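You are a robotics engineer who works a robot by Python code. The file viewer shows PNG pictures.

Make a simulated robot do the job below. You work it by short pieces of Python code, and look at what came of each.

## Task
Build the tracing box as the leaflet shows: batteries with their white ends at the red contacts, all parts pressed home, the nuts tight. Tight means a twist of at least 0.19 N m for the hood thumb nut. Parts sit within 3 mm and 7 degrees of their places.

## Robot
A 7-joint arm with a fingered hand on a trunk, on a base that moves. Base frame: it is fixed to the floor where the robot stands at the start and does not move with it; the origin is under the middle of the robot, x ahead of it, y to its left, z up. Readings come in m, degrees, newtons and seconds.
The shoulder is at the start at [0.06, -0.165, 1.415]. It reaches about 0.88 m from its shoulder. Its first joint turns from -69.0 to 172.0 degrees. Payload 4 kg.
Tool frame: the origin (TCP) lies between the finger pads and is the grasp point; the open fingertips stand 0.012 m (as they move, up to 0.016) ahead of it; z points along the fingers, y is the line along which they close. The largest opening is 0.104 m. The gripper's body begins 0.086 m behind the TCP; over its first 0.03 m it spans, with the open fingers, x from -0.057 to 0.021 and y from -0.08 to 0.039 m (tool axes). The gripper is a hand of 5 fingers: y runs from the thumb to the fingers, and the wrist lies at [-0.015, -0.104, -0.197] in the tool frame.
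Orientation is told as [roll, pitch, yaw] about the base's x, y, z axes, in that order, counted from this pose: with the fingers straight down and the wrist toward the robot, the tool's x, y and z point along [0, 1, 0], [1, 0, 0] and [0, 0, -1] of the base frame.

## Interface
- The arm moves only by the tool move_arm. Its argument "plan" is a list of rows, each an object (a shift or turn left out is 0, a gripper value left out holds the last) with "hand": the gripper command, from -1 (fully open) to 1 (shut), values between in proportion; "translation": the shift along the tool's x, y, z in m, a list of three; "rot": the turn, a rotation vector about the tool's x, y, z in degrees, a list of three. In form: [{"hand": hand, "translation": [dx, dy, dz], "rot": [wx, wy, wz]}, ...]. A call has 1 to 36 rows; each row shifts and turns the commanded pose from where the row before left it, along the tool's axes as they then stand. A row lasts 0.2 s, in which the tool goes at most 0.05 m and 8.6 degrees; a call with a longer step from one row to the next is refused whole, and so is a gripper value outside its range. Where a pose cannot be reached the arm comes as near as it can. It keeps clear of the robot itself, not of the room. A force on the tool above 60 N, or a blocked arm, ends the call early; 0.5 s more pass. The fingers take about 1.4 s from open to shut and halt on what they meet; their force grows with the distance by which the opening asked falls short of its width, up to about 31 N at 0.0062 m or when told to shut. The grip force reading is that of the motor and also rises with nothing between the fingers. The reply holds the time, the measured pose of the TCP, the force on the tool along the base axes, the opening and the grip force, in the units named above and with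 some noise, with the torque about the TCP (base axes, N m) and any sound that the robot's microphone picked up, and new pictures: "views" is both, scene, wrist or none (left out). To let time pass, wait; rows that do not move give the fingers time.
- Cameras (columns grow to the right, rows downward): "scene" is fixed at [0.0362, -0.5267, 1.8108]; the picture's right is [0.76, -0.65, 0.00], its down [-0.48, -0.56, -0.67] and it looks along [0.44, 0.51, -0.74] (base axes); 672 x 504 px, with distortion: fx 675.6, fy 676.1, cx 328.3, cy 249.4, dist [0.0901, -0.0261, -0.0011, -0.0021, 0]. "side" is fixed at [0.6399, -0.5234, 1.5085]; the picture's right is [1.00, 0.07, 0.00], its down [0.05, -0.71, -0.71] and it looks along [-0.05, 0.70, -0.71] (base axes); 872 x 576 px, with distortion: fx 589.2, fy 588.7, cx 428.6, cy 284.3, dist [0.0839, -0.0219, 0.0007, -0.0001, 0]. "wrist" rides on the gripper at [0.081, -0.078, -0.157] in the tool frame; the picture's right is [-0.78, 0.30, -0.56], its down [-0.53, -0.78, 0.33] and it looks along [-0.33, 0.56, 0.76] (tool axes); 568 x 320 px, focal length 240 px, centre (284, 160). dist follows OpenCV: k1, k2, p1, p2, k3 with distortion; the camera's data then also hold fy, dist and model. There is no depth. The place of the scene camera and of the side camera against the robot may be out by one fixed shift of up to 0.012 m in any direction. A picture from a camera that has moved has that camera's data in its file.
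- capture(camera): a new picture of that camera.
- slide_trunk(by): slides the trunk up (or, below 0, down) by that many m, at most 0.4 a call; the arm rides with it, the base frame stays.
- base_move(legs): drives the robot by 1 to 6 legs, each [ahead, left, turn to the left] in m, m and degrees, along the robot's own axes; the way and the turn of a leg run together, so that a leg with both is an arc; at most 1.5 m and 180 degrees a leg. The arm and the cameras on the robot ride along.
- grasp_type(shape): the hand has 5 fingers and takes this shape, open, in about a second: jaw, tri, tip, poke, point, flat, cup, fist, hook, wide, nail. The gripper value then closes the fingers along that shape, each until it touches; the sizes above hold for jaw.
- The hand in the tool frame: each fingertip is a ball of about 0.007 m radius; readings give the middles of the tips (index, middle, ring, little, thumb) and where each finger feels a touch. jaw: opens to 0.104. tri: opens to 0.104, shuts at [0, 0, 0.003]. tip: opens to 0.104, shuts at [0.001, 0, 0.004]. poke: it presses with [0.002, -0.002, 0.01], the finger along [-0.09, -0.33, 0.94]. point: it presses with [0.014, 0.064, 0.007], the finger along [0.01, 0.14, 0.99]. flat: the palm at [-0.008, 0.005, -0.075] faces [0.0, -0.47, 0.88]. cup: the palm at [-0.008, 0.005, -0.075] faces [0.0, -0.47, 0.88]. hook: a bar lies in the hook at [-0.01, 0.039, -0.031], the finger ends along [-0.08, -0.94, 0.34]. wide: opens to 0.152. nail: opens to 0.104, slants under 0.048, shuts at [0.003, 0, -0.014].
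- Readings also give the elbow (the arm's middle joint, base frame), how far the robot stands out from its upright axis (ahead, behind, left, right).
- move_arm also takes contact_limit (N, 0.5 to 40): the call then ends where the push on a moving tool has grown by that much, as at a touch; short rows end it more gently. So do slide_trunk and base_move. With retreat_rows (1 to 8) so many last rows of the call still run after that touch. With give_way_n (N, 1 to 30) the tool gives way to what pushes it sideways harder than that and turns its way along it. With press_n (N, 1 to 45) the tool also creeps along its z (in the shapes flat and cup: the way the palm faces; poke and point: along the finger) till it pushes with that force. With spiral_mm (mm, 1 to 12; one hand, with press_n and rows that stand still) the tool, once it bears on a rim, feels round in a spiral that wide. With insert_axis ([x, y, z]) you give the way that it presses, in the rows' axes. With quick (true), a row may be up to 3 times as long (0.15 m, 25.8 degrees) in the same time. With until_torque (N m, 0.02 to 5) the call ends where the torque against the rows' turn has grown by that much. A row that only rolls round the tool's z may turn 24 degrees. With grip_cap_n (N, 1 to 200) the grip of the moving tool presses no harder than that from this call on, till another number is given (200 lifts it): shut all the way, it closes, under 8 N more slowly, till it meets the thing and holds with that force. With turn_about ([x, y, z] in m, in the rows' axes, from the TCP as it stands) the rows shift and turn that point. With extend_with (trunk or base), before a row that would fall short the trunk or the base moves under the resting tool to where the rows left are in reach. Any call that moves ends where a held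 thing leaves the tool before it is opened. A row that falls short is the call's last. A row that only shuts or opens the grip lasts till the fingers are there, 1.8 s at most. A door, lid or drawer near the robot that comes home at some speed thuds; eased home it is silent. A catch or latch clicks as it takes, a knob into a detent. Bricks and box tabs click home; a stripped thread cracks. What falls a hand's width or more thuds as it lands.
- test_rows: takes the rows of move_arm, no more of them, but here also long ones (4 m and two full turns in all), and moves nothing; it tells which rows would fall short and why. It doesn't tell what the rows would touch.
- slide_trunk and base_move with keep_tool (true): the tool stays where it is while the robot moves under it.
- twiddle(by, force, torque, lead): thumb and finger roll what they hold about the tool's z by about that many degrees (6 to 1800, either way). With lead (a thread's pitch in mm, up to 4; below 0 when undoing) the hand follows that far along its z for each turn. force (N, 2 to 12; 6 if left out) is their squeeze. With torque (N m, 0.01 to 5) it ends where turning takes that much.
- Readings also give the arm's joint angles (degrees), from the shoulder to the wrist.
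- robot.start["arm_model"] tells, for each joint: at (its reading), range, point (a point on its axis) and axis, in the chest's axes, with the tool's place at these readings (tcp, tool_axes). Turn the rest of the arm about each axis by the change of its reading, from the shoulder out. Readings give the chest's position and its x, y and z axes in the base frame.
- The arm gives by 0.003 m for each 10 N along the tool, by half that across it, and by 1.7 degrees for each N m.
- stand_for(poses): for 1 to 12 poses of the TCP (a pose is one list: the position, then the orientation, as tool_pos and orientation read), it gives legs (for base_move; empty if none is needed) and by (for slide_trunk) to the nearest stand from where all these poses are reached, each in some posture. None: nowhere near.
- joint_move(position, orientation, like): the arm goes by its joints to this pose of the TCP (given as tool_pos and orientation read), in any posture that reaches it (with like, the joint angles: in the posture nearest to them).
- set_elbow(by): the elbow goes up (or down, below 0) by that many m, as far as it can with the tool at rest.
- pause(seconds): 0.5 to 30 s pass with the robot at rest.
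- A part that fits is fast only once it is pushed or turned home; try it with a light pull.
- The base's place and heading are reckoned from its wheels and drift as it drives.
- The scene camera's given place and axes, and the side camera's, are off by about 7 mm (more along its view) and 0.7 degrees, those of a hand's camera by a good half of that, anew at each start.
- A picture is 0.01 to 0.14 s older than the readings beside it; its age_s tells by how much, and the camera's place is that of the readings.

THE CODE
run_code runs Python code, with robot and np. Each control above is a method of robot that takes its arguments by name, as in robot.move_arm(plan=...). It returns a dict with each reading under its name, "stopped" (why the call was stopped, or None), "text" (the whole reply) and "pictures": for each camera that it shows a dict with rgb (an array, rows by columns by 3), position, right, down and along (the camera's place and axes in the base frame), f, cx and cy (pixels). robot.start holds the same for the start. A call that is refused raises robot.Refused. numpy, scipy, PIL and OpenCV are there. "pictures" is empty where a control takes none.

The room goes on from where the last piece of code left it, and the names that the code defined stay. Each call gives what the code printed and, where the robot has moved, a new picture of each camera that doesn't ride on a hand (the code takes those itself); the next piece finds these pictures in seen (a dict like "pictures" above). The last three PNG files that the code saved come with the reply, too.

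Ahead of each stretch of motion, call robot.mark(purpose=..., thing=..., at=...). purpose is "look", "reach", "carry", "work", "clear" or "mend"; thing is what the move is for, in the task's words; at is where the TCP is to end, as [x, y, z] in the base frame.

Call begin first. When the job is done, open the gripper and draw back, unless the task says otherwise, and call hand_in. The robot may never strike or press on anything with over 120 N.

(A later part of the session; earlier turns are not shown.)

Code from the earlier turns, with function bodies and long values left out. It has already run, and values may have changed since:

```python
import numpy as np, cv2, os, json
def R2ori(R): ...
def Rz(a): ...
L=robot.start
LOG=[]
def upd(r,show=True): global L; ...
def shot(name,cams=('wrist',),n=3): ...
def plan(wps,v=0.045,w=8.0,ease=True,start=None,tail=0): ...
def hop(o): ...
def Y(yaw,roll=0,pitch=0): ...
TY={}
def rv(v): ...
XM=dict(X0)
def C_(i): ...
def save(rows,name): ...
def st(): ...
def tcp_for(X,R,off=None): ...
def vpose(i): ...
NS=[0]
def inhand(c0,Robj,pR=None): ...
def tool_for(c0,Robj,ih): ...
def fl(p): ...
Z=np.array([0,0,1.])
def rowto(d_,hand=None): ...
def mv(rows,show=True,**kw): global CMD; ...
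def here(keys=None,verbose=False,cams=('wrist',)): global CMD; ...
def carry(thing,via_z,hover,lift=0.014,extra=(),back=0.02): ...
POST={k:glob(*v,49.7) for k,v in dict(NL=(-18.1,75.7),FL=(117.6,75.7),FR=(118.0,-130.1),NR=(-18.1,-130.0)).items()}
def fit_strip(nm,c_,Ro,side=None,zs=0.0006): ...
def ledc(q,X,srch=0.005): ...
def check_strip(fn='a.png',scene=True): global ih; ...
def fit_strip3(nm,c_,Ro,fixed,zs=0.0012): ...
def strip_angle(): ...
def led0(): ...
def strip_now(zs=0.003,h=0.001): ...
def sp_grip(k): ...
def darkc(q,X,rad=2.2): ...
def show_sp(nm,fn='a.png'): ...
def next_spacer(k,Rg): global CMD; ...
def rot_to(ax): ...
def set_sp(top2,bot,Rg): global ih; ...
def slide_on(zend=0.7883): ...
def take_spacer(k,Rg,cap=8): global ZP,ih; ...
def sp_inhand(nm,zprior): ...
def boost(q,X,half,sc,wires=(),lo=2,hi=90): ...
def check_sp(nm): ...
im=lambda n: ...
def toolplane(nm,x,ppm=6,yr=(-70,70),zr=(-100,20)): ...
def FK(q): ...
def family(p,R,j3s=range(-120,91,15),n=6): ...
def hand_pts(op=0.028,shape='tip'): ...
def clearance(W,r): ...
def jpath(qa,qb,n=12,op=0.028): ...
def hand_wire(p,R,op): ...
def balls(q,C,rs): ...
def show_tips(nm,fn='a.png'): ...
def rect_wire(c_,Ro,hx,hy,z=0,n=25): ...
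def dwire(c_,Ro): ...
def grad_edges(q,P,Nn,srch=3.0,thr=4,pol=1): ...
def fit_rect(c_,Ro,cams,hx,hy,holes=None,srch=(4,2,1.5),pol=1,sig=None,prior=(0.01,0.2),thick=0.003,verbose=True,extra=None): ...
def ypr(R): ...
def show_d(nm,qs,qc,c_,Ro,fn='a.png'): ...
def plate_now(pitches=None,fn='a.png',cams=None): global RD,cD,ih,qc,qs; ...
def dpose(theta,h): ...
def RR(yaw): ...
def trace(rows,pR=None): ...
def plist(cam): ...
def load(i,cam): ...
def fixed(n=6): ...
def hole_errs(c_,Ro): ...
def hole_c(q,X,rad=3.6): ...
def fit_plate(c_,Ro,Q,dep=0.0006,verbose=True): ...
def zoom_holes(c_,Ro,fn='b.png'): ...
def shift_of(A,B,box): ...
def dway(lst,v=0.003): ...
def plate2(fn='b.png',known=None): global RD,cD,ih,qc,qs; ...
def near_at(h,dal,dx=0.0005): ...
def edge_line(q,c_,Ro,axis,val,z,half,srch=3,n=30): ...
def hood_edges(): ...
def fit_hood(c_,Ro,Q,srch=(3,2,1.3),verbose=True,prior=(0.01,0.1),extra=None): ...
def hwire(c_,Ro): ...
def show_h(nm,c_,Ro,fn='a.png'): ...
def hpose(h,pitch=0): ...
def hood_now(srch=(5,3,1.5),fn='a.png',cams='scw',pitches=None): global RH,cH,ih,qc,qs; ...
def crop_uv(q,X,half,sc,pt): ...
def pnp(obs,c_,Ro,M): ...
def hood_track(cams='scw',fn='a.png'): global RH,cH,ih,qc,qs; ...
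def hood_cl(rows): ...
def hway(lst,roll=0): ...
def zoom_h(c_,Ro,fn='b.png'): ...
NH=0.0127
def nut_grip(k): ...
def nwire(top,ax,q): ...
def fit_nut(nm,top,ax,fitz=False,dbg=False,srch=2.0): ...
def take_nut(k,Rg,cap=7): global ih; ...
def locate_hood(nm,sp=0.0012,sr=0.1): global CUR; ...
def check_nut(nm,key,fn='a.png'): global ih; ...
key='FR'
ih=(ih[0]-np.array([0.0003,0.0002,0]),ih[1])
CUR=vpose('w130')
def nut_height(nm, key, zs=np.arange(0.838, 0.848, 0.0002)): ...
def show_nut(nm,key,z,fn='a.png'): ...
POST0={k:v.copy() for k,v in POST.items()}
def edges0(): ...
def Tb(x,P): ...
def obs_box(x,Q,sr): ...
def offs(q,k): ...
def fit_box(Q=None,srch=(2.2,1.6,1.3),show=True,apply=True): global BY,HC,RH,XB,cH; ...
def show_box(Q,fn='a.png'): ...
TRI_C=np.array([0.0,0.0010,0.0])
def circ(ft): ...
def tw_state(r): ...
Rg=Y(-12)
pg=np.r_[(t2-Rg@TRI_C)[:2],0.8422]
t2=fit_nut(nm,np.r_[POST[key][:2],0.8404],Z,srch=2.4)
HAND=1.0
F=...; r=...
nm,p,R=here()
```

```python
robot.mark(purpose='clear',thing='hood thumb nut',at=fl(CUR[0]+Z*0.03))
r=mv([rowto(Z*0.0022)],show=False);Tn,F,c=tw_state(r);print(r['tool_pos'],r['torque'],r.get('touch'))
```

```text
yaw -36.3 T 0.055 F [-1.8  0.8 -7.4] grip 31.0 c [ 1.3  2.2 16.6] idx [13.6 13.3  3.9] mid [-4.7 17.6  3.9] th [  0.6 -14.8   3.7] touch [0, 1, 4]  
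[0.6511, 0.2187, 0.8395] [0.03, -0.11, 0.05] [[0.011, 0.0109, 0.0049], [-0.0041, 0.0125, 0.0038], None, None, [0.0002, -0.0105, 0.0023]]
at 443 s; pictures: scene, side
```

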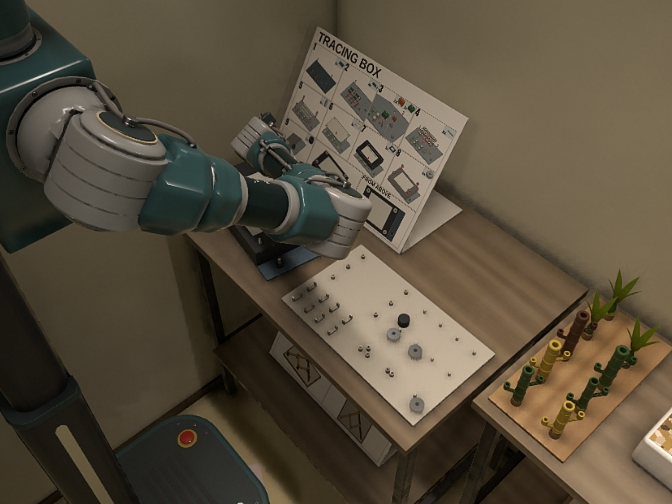

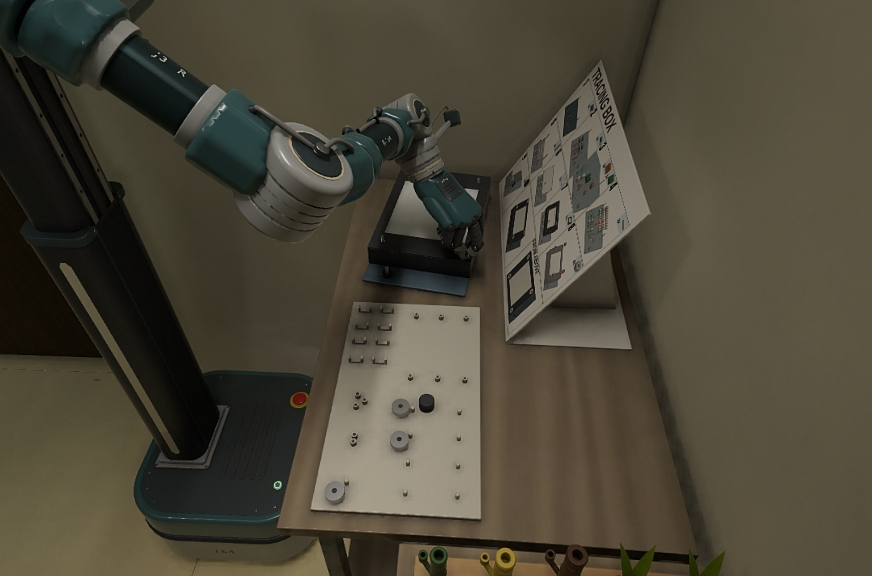

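```python
print(r['text'])
print([(l['time_s'],{k:v for k,v in l.items() if k in('heard','sound')}) for l in LOG if any(k in l for k in ('heard','sound'))][-6:])
print(set(k for l in LOG for k in l))
nm,p,R=here();show_nut(nm,key,0.8404);Q=fit_box(show=False)
t2=fit_nut(nm,np.r_[POST[key][:2],0.8404],Z,srch=2.4);print('nut in tool',np.round(R.T@(t2-p)*1000,2))
for n_ in ('w142','w143','w144','w147'):
    CURs=CUR;CUR=vpose(n_);t3=fit_nut(n_,np.r_[POST[key][:2],0.8404],Z,srch=2.4);print(n_,np.round(CUR[1].T@(t3-CUR[0])*1000,2),np.round((t3-POST[key])*1000,1));CUR=CURs
```

```text
time_s: 443.3
tool_pos: [0.6511, 0.2187, 0.8395]
orientation: [-0.1, -0.1, -36.3]
wrist_force: [-0.4, -1.9, 7.4]
torque: [0.03, -0.11, 0.05]
opening: 0.0111
gripper_force: 31.0
shape: tri
fingertips: [[0.0136, 0.0133, 0.0039], [-0.0047, 0.0176, 0.0039], [-0.0255, -0.0036, -0.0668], [-0.0367, -0.0047, -0.0705], [0.0006, -0.0148, 0.0037]]
touch: [[0.011, 0.0109, 0.0049], [-0.0041, 0.0125, 0.0038], -, -, [0.0002, -0.0105, 0.0023]]
joint angles: [51.2, 9.8, -93.9, 80.1, 19.3, -91.3, 117.5]
elbow: [0.4706, -0.0248, 1.1334]
joints allow a turn about the tool's z of: [100.0, -110.0]
trunk travel left (down, up): [-0.841, 0.069]
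robot x, y, heading: [0.1471, 0.1734, 0.3]
stands out: [0.55, 0.24, 0.24, 0.269]
chest position: [0.1505, 0.176, 1.3478]
chest axes: [[1.0, 0.002, -0.0015], [-0.002, 1.0, 0.0011], [0.0015, -0.0011, 1.0]]
[(73.5, {'heard': 'snap'}), (91.9, {'heard': 'snap'}), (107.8, {'heard': 'snap'}), (124.0, {'heard': 'snap'}), (160.1, {'heard': 'snap'}), (178.5, {'heard': 'snap'})]
{'strokes', 'elbow', 'time_s', 'joint angles', 'shape', 'heard', 'stopped', 'fingertips', 'stopped in row 13', 'stopped in row 30', "joints allow a turn about the tool's z of", 'text', 'opening', 'tool_pos', 'stopped in row 7', 'touch', 'chest position', 'stopped in row 3', 'torque', 'mean force', 'stopped in row 4', 'gripper_force', 'stopped in row 12', 'stands out', 'orientation', 'trunk travel left (down, up)', 'stopped in row 5', 'chest axes', 'robot x, y, heading', 'fingers rolled', 'wrist_force'}
no marks
  w148 [0] at [651.3 218.6 840. ] [ -0.14  -0.16 -36.33] corr [0. 0. 0.]
    act-cmd [-2.5 -4.6 -1.6] [-0.13  0.04 -0.59]
  box [-4.75  2.06] -1.73 change [ 0.04 -0.01] -0.03
nut in tool [ 2.11  2.25 -0.37]
w142 [0.41 0.97 0.59] [-0.2  1.   2.4]
w143 [-1.22  1.98  1.21] [-0.6  0.8  2.4]
w144 [-2.97  0.79 -1.06] [0.6 1.5 2.4]
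w147 [-2.66  2.34 -0.94] [0.6 0.9 2.4]
at 443 s; pictures: a.png
```

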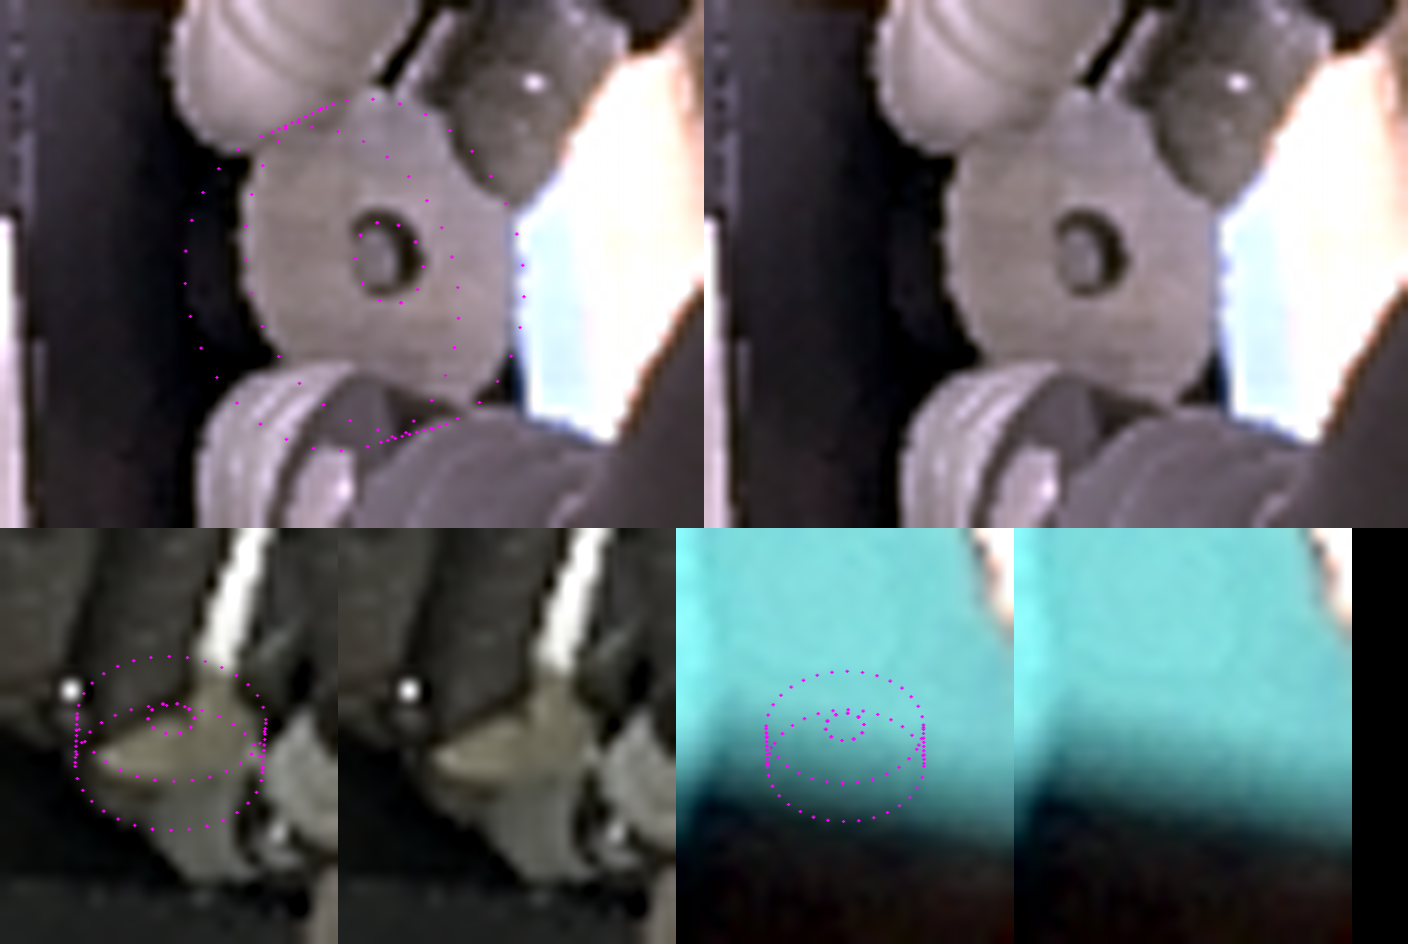

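```python
for i in range(3):
    r=upd(robot.pause(seconds=0.5),False);Tn,F,c=tw_state(r);print(r['time_s'],r['tool_pos'],r['torque'],r['mean force'],r.get('touch'))
    if np.linalg.norm(F[:2])>7: break
```

```text
yaw -36.3 T 0.126 F [-2.5 -0.2 -5.7] grip 31.6 c [ 1.7  2.4 16. ] idx [15.6 10.3  3.5] mid [-6.6 16.1  3.7] th [  0.6 -14.    3.4] touch [0, 1, 4]  
443.8 [0.6508, 0.2188, 0.8394] [-0.05, -0.01, 0.12] [0.56, 0.46, 6.0] [[0.0122, 0.0088, 0.0031], [-0.0062, 0.0126, 0.0051], None, None, [0.001, -0.0115, 0.0033]]
   yaw -36.1 T 0.236 F [ 2.1  2.  -6.8] grip 31.1 c [-0.8  1.3 15.9] idx [ 7.9 14.6  4.1] mid [-6.6 16.1  3.7] th [  0.6 -15.    3.2] touch [0, 1, 4]  
444.3 [0.6522, 0.2194, 0.8404] [0.05, -0.06, 0.24] [1.23, -1.12, 6.05] [[0.0069, 0.0124, 0.0056], [-0.0046, 0.0136, 0.0042], None, None, [0.0013, -0.0113, 0.003]]
   yaw -36.7 T -0.030 F [-1.9  9.8 -0.7] grip 30.7 c [-7.5 22.8 21.5] idx [ 4.   4.6 -0.5] mid [-9.8  1.4 -2.1] th [ 14.3  20.5 -14.9] touch [0, 1]  
444.8 [0.6556, 0.2138, 0.8343] [0.02, -0.04, 0.0] [5.22, -2.44, 3.32] [[0.0052, 0.0082, -0.0035], [-0.0073, 0.0009, -0.0003], None, None, None]
at 445 s; pictures: scene, side
```

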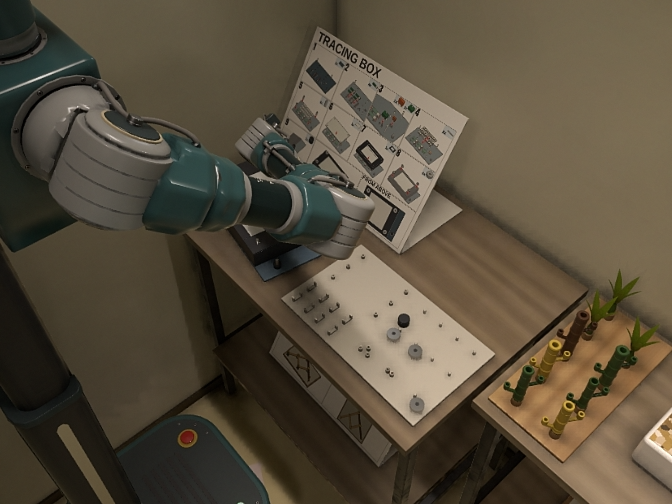

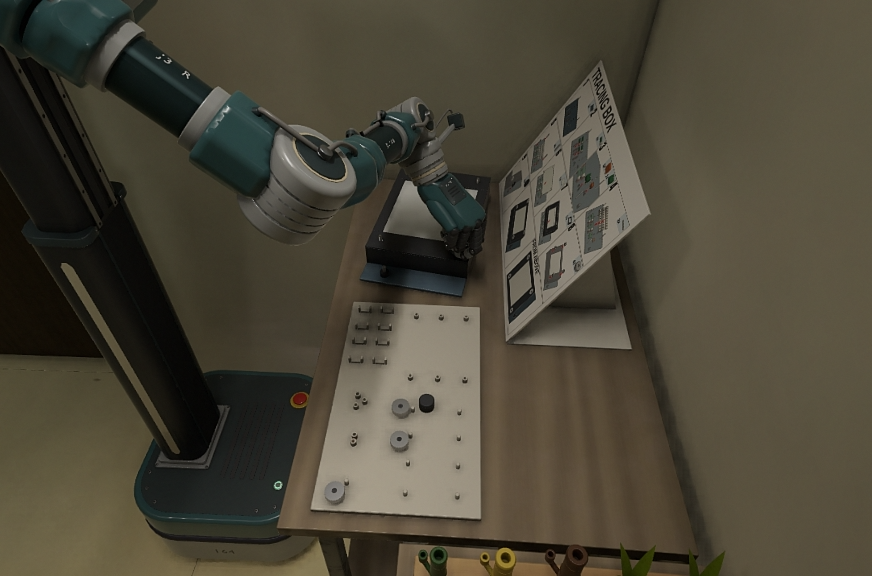

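```python
nm,p,R=here()
robot.mark(purpose='mend',thing='hood thumb nut',at=fl(p+Z*0.03))
ty=R[:,1]
r=mv([rowto(ty*0.003+Z*0.007),rowto(ty*0.002+Z*0.011),rowto(Z*0.01,hop(0.01)),rowto(Z*0.004,hop(0.04))],grip_cap_n=7);HAND=hop(0.04);CMD=None
nm,p,R=here();Q=fit_box(srch=(3.5,2.2,1.6,1.3));show_box(Q,'b.png');show_nut(nm,key,0.8404);print(L['text'])
```

```text
no marks
  w149 [0] at [655.2 213.4 835.6] [ -0.29  -0.35 -36.85] corr [0. 0. 0.]
    act-cmd [ 1.4 -9.8 -6.1] [-0.36 -0.03 -1.11]
time_s=445.8 | tool_p=[0.6553, 0.2114, 0.8376] | orient=[-0.3, -0.4, -36.8] | wrist_=[3.9, -1.8, 1.9] | torque=[0.04, -0.05, 0.04] | openin=0.0023 | grippe=19.1 | stoppe=stopped in row 1: the held thing left the tool; the commanded pose is now the measured one
   > touch: [-, [-0.0066, -0.0013, 0.0024], -, -, -]
   > joints allow a turn about the tool's z of: [100.0, -110.0]
   > stopped in row 1: the held thing left the tool; the commanded pose is now the measured one
no marks
  w150 [0] at [655.1 212.  837.6] [ -0.33  -0.39 -36.86] corr [0. 0. 0.]
    cmd reset
  box [-9.14  3.48] -3.28 change [-4.39  1.41] -1.55
{'si.topy-1': (11, 0.33), 'si.topx-1': (24, 0.03), 'si.topy+1': (15, -0.23), 'si.winy-1': (19, -0.23), 'si.winx-1': (24, -0.08), 'si.winy+1': (8, -0.46), 'si.winx+1': (4, 0.37), 'si.boty-1': (19, -0.35), 'si.botx+1': (9, -0.07), 'si.brdy-1': (23, -0.0), 'si.brsx-1': (9, -0.43), 'si.brsx+1': (11, -0.09), 'sc.topy-1': (9, 0.27), 'sc.topx-1': (9, 0.28), 'sc.topy+1': (3, -0.23), 'sc.topx+1': (3, 0.36), 'sc.winy-1': (9, -0.1), 'sc.winx-1': (7, -0.14), 'sc.winy+1': (7, -0.22), 'sc.winx+1': (4, 0.15), 'sc.boty-1': (14, -0.11), 'sc.botx-1': (0, -1.11), 'sc.brdy-1': (19, -0.01), 'sc.brsx-1': (2, -0.25), 'sc.brsx+1': (0, 1.79)}
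time_s: 445.8
tool_pos: [0.6553, 0.2114, 0.8376]
orientation: [-0.3, -0.4, -36.8]
wrist_force: [3.9, -1.8, 1.9]
torque: [0.04, -0.05, 0.04]
opening: 0.0023
gripper_force: 19.1
shape: tri
fingertips: [[0.0069, 0.003, 0.0021], [-0.0093, -0.0012, 0.0002], [-0.0255, -0.0036, -0.0668], [-0.0367, -0.0047, -0.0705], [0.0169, 0.0198, -0.0121]]
touch: [-, [-0.0066, -0.0013, 0.0024], -, -, -]
joint angles: [51.1, 10.4, -93.8, 79.9, 19.1, -91.2, 117.6]
elbow: [0.4743, -0.0296, 1.1325]
joints allow a turn about the tool's z of: [100.0, -110.0]
trunk travel left (down, up): [-0.841, 0.069]
robot x, y, heading: [0.147, 0.1737, 0.4]
stands out: [0.549, 0.24, 0.24, 0.273]
chest position: [0.1518, 0.1778, 1.3474]
chest axes: [[1.0, 0.0036, -0.0028], [-0.0035, 1.0, 0.0014], [0.0028, -0.0014, 1.0]]
stopped in row 1: the held thing left the tool; the commanded pose is now the measured one
at 446 s; pictures: scene, side, b.png, a.png
```

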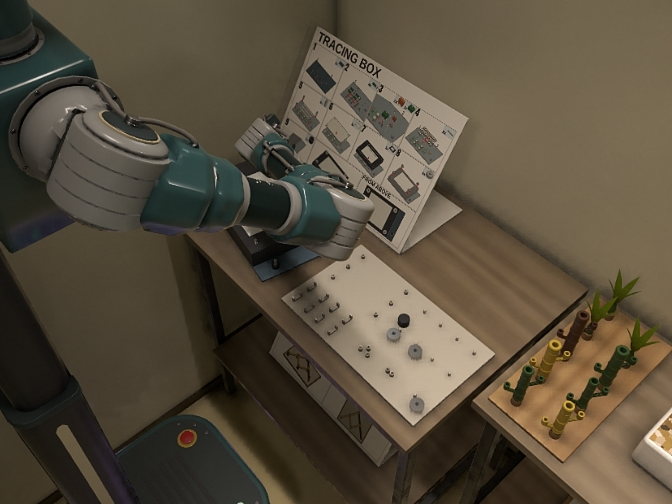

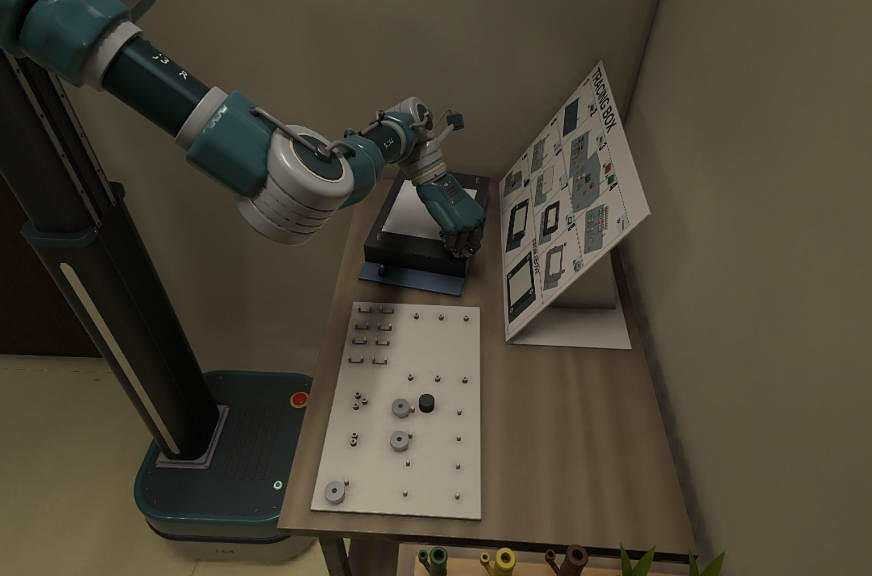

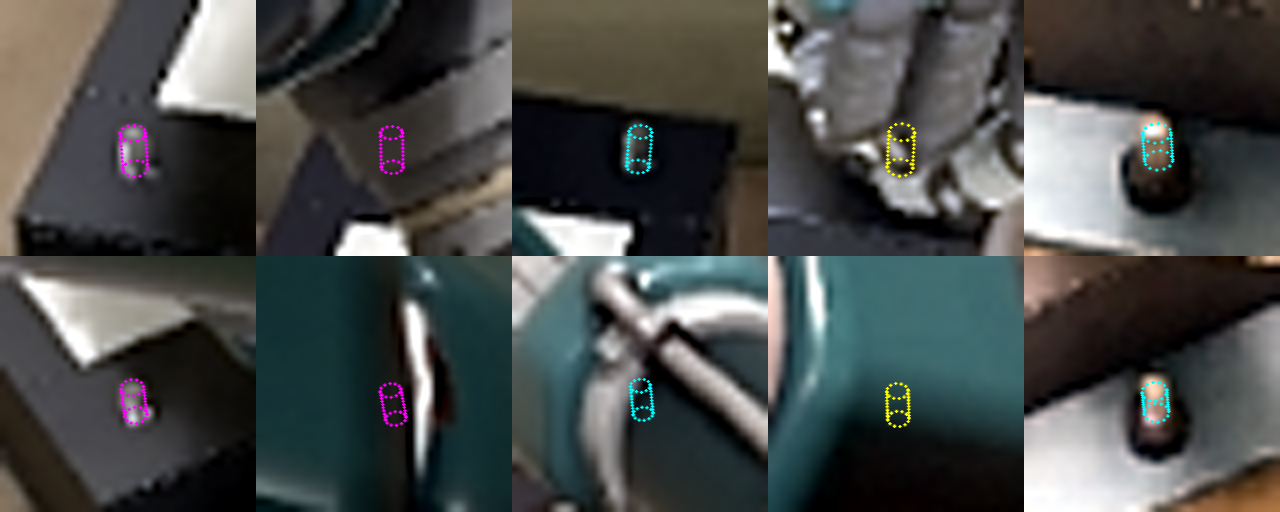

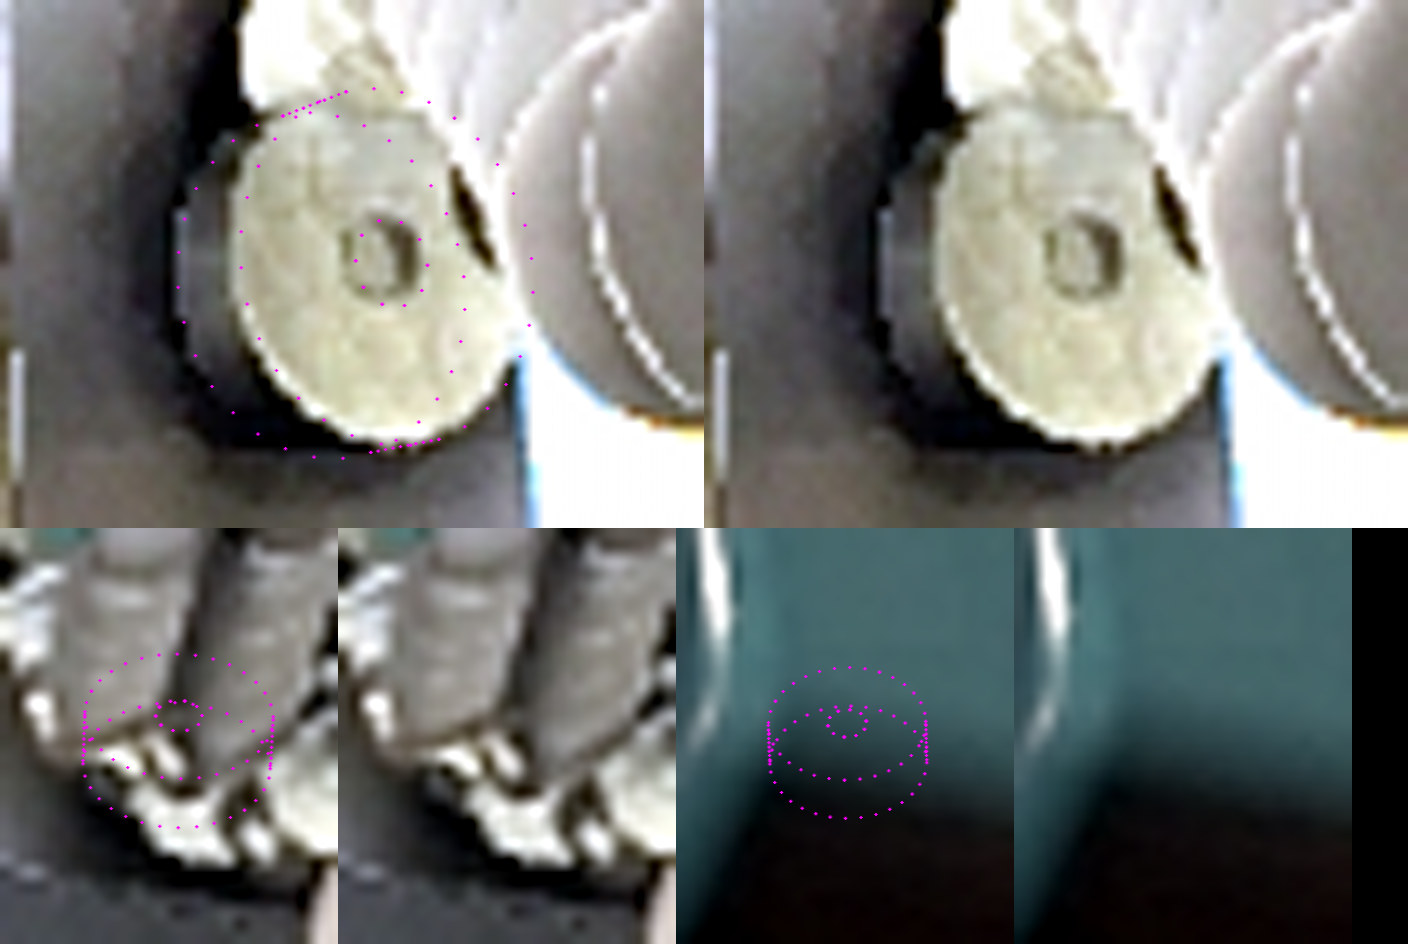

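```python
p,R=CUR;ty=R[:,1];HAND=1.0
robot.mark(purpose='clear',thing='hood thumb nut',at=fl(p+Z*0.034))
r=mv([rowto(ty*0.004+Z*0.006),rowto(ty*0.001+Z*0.012),rowto(Z*0.016,0.8)],grip_cap_n=7);CMD=None
if not r['stopped']:
    upd(robot.grasp_type(shape='tip'));HAND=-1.0
    nm,p,R=here();Q=fit_box(show=False);show_nut(nm,key,0.8404)
    Rg=Y(-50);print(np.round(XM['n1']*1000,1),list(TY))
```

```text
time_s=446.9 | tool_p=[0.6579, 0.2088, 0.8707] | orient=[-0.3, -0.2, -36.9] | wrist_=[-0.1, -0.2, 0.2] | torque=[-0.01, -0.03, -0.02] | openin=0.0088 | grippe=0.2 | stoppe=None
   > joints allow a turn about the tool's z of: [100.0, -100.0]
time_s=447.8 | tool_p=[0.658, 0.209, 0.8706] | orient=[-0.3, -0.1, -36.8] | wrist_=[0.2, 0.4, 0.8] | torque=[0.03, -0.02, -0.01] | openin=0.0956 | grippe=0.0 | stoppe=None
no marks
  w151 [0] at [657.5 209.8 871.4] [ -0.3   -0.18 -36.83] corr [0. 0. 0.]
    cmd reset
  box [-9.2   3.54] -3.19 change [-0.06  0.07] 0.09
[580.2 -74.3 799.5] ['n1', 'n2', 'n4']
at 455 s; pictures: scene, side, a.png
```

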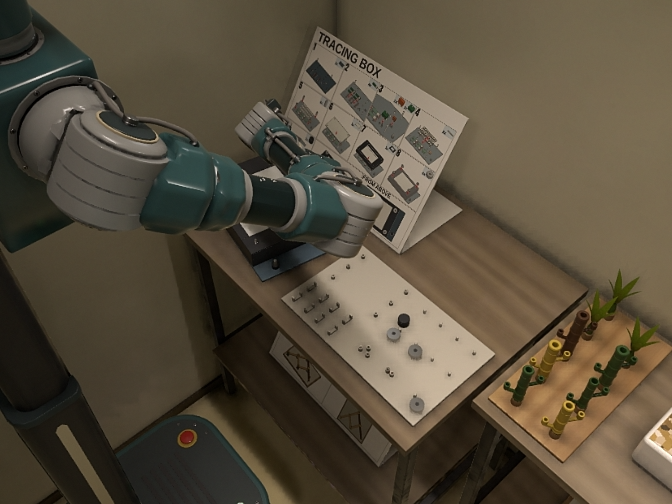

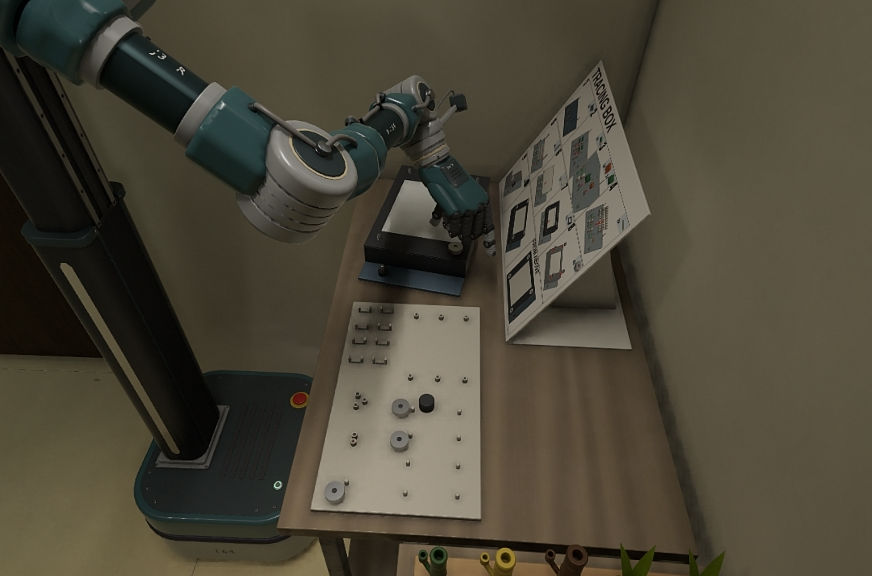

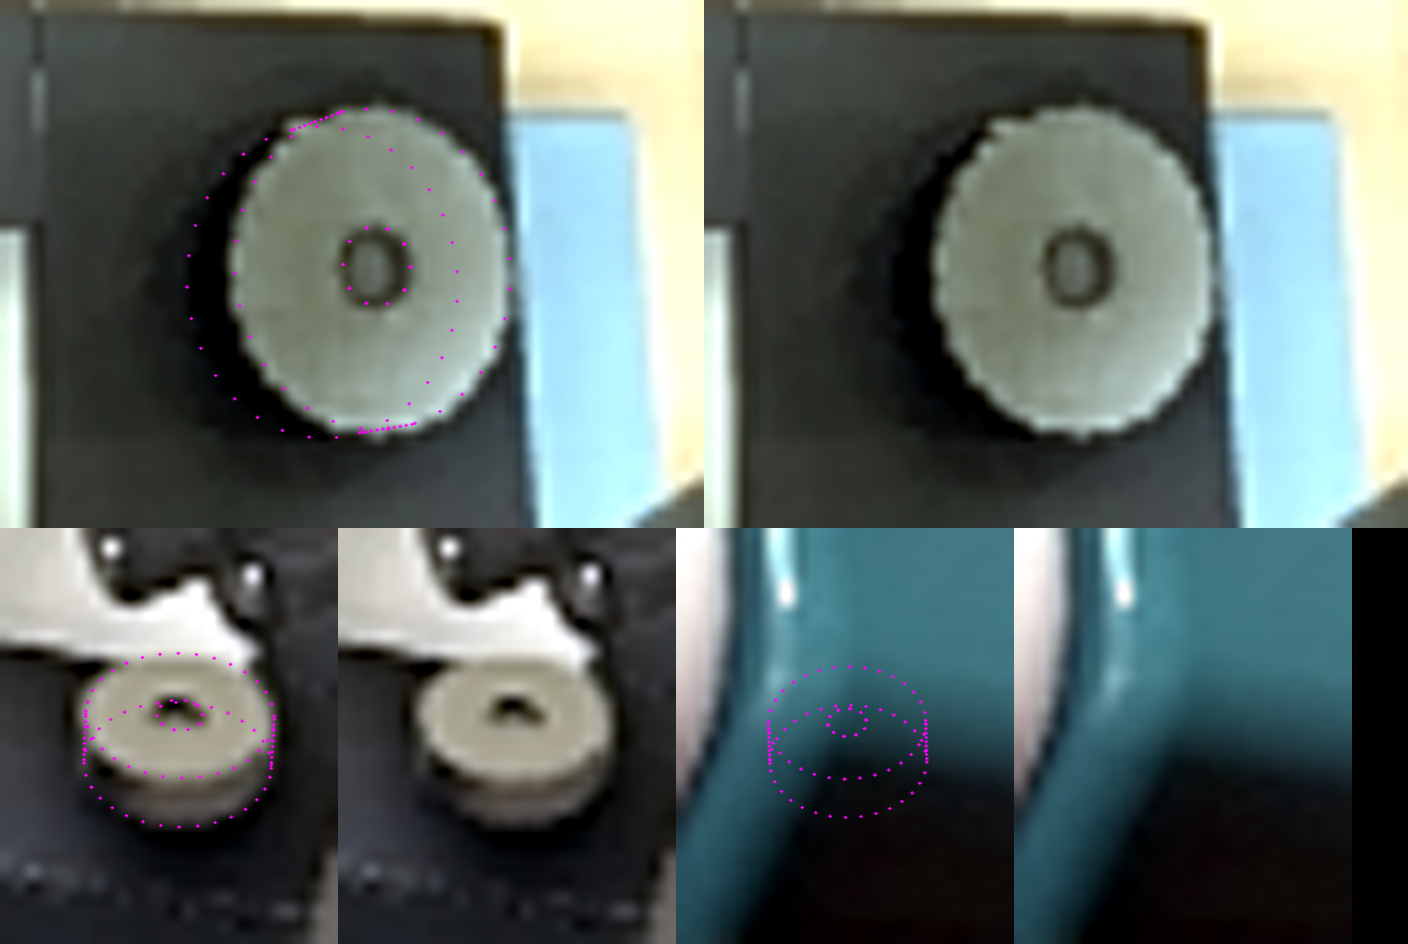

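```python
c_=np.r_[POST[key][:2],0.8404]
q=C_(nm);q['rgb']=shot('tmp',('wrist',),16)['wrist']['rgb'];qs,qc=fixed(16)
ims=[]
for n_ in ('w137','w140','w146'):
    qq=C_(n_);Pp=Tb(np.array([-0.0049,0.0021,np.radians(-1.68)]),POST0['FR']) if n_!='w137' else POST0['FR']
    ims.append(boost(qq,np.r_[Pp[:2],0.8404],(9,9),18,hi=98))
ims.append(boost(q,c_,(9,9),18,hi=98))
save([ims,[boost(qs,c_-Z*0.004,(14,14),22,[nwire(c_,Z,qs)],hi=85),boost(qs,c_-Z*0.004,(14,14),22,hi=85)]],'a.png')
```

```text
at 462 s; pictures: a.png
```

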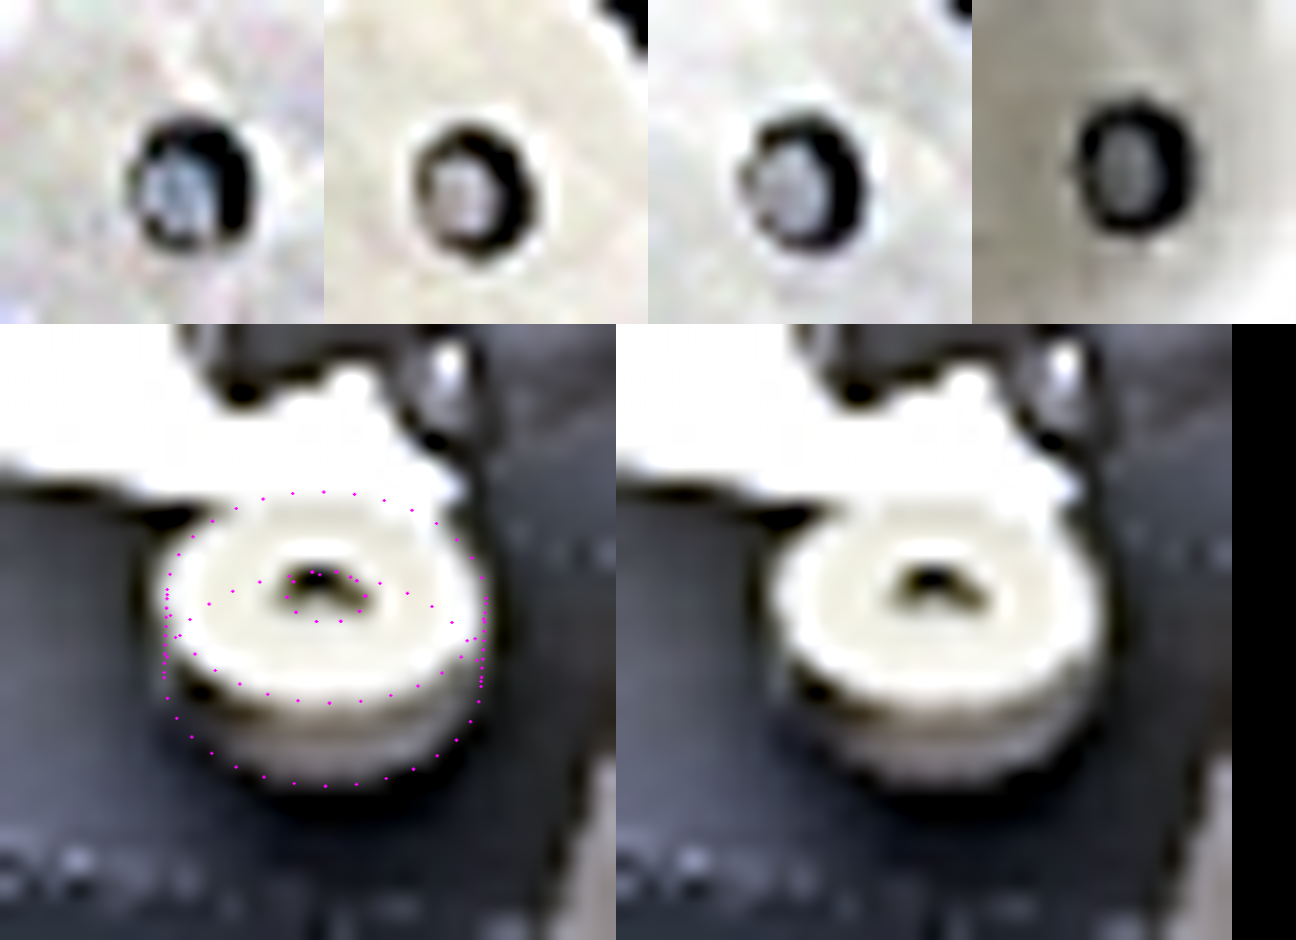

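```python
Rg=Y(-50)
pg=tcp_for(nut_grip('n1'),Rg);p,R=CUR
rows=plan([(np.r_[p[:2]+(pg-p)[:2]*0.2,0.868],Y(-40),hop(0.07),0.04),(np.r_[pg[:2]+[0.008,0.035],0.85],Rg,hop(0.040),0.045),(pg+Z*0.032,Rg,None,0.025),(pg+Z*0.017,Rg,None,0.012)],start=CUR,tail=1)
print(robot.test_rows(plan=rows)['text'])
robot.mark(purpose='reach',thing='hood thumb nut',at=fl(pg))
mv(rows);nm,p,R=here();print(L['fingertips'],L['joint angles'])
top=fit_nut(nm,XM['n1'],Z);print(np.round((top-XM['n1'])*1000,2))
q=C_(nm);save([[boost(q,top,(50,40),7,[nwire(top,Z,q)]),boost(q,top,(50,40),7)]],'a.png')
```

```text
every row is in reach
fingertips at the last pose, as now bent (base frame): [[0.617, -0.119, 0.814], [0.57, -0.078, 0.864], [0.556, -0.086, 0.872], [0.547, -0.092, 0.879], [0.541, -0.029, 0.815]]
time_s=466.6 | tool_p=[0.5783, -0.0747, 0.8183] | orient=[0.0, 0.1, -50.2] | wrist_=[-0.3, -0.3, 0.7] | torque=[0.02, 0.02, -0.01] | openin=0.0407 | grippe=0.1 | stoppe=None
   > joints allow a turn about the tool's z of: [90.0, -360.0]
no marks
  w152 [0] at [579.  -74.9 818.4] [  0.05   0.05 -50.19] corr [0. 0. 0.]
    act-cmd [-0.7 -0.2  1.6] [ 0.07 -0.01 -0.19]
[[0.0004, 0.0273, 0.0036], [-0.0087, -0.0039, -0.047], [-0.0251, -0.0074, -0.0547], [-0.0353, -0.0074, -0.0607], [-0.0002, -0.0285, 0.0035]] [44.4, 51.9, -93.9, 103.9, 15.1, -80.3, 126.1]
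[-0.62 -1.61  0.  ]
at 467 s; pictures: scene, side, a.png
```

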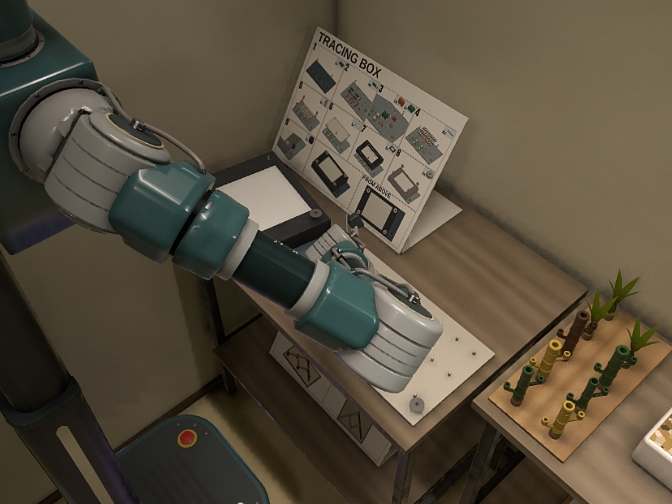

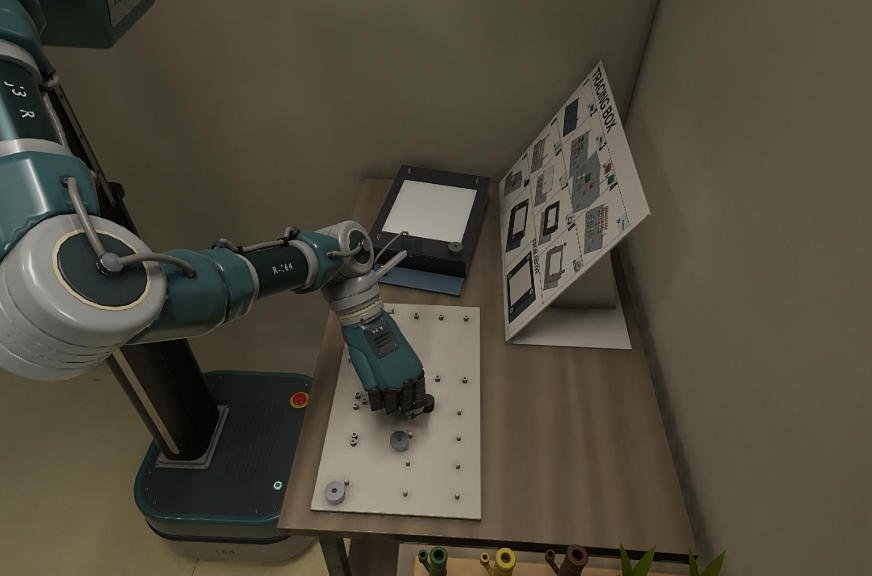

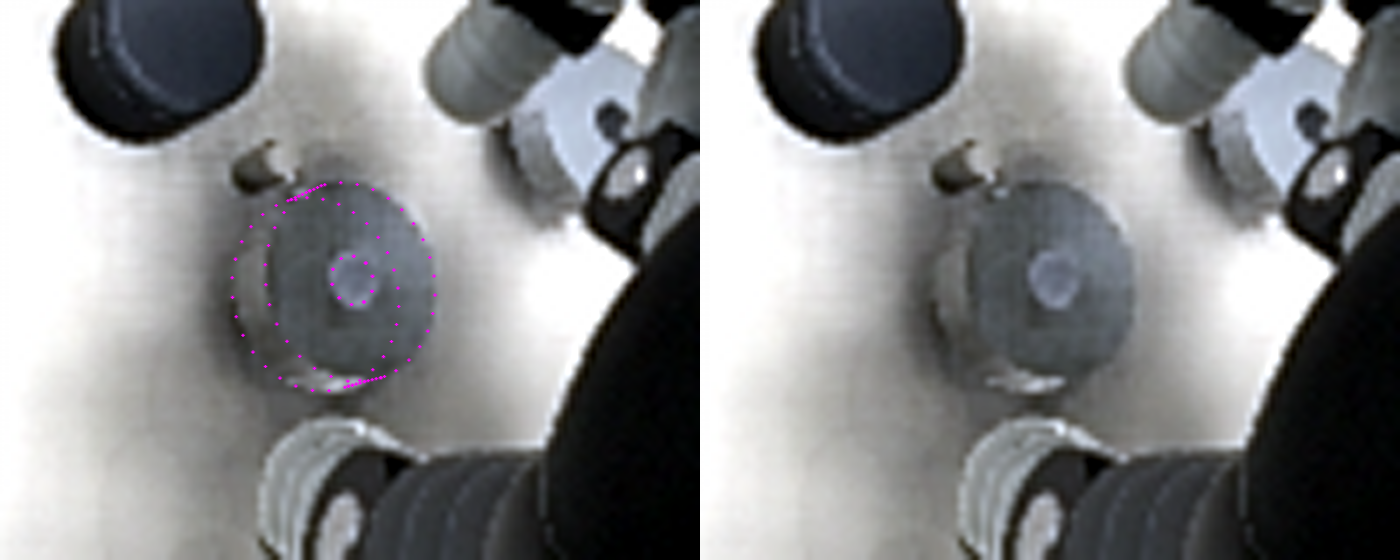

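```python
nm=take_nut('n1',Rg)
if nm:
    key='NR';seat=POST[key]+Z*NH;Rseat=Rz(-20)
    pt,Rt=tool_for(seat,Rseat,ih);print(np.round(pt*1000,1),np.round(R2ori(Rt),1))
```

```text
nut seen at [-0.62 -1.61  0.  ]
time_s=468.4 | tool_p=[0.5803, -0.0763, 0.7992] | orient=[0.0, 0.1, -50.2] | wrist_=[-0.5, -0.2, -0.8] | torque=[-0.01, 0.01, 0.01] | openin=0.0405 | grippe=0.0 | stoppe=stopped in row 5: the force on the tool changed by as much as was asked; the commanded pose now lies on the row's line, as far along as the tool got
   > joints allow a turn about the tool's z of: [100.0, -360.0]
   > stopped in row 5: the force on the tool changed by as much as was asked; the commanded pose now lies on the row's line, as far along as the tool got
[0.0004, 0.0273, 0.0036] [0.0006, -0.0268, 0.0031]
no marks
  w153 [0] at [580.4 -76.8 800. ] [  0.02   0.   -50.24] corr [0. 0. 0.]
    cmd reset
at 468 s; pictures: scene, side
```

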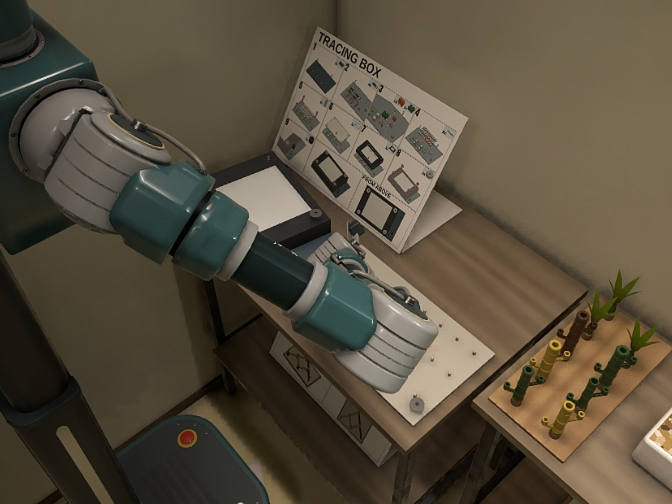

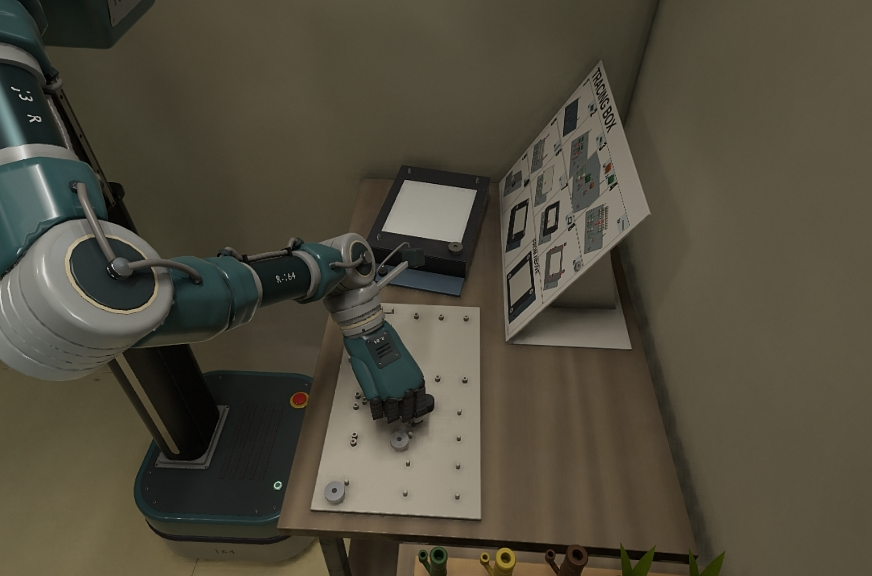

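```python
def grip_nut(top,Rg,cap=7,up=0.0):
    global ih,HAND
    mv(([rowto(Z*up)] if up else [])+[{'hand':1.0}],grip_cap_n=cap);HAND=1.0;nm,p,R=here();print(L['fingertips'][0],L['fingertips'][4],L.get('touch'))
    t2=fit_nut(nm,top,Z,srch=3.2);ih=inhand(t2,Rg@Y(0).T);print('  moved',np.round((t2-top)*1000,2),'in hand',np.round(ih[0]*1000,2))
    q=C_(nm);save([[boost(q,t2,(30,24),11,[nwire(t2,Z,q)]),boost(q,t2,(30,24),11)]],'b.png');return nm
top=fit_nut(f'w{NS[0]}',XM['n1']+[-0.0006,-0.0016,0],Z);print(np.round(CUR[1].T@(top-CUR[0])*1000,2))
grip_nut(top,Rg)
key='NR';seat=POST[key]+Z*NH;Rseat=Rz(-20)
if L['gripper_force']>4 and L['opening']>0.018:
    nm,e_=carry('hood thumb nut',0.872,0.012,lift=0.018)
    check_nut(nm,key)
```

```text
[ 0.22 -0.3   0.52]
time_s=470.1 | tool_p=[0.5803, -0.0762, 0.7992] | orient=[0.0, 0.1, -50.2] | wrist_=[-0.4, -0.3, -0.4] | torque=[0.02, 0.0, 0.03] | openin=0.0231 | grippe=6.8 | stoppe=None
   > mean force: [-0.09, 0.04, 0.19]
   > touch: [[-0.0002, 0.0131, 0.0037], -, -, -, [0.0017, -0.0118, 0.0022]]
   > joints allow a turn about the tool's z of: [100.0, -360.0]
no marks
  w154 [0] at [580.4 -76.7 800. ] [  0.02  -0.01 -50.24] corr [0. 0. 0.]
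    act-cmd [-0.   0.1  0. ] [-0.01 -0.01  0.  ]
[0.0, 0.0184, 0.0027] [-0.0002, -0.0168, 0.0033] [[-0.0002, 0.0131, 0.0037], None, None, None, [0.0017, -0.0118, 0.0022]]
  moved [ 0.41 -1.06  0.  ] in hand [-0.19  0.85  0.53]
time_s=473.3 | tool_p=[0.5088, 0.245, 0.8623] | orient=[-0.3, -0.1, -20.1] | wrist_=[0.0, -0.2, -0.7] | torque=[0.0, 0.0, -0.01] | openin=0.0214 | grippe=7.0 | stoppe=None
   > touch: [[0.0004, 0.0132, 0.004], -, -, -, [0.0001, -0.0122, 0.0026]]
   > joints allow a turn about the tool's z of: [60.0, -120.0]
no marks
  w155 [0] at [509.  244.7 862.4] [ -0.31  -0.21 -20.08] corr [0. 0. 0.]
    act-cmd [-2.7  1.1 -0.8] [-0.38 -0.08  0.15]
  err [-2.78  0.49 11.26] [-0.38 -0.07  0.15]
  in-hand drift [-0.08 -0.12 -0.  ]
  nut bottom - tip [-2.87  0.35 11.26]
at 473 s; pictures: scene, side, b.png, a.png
```

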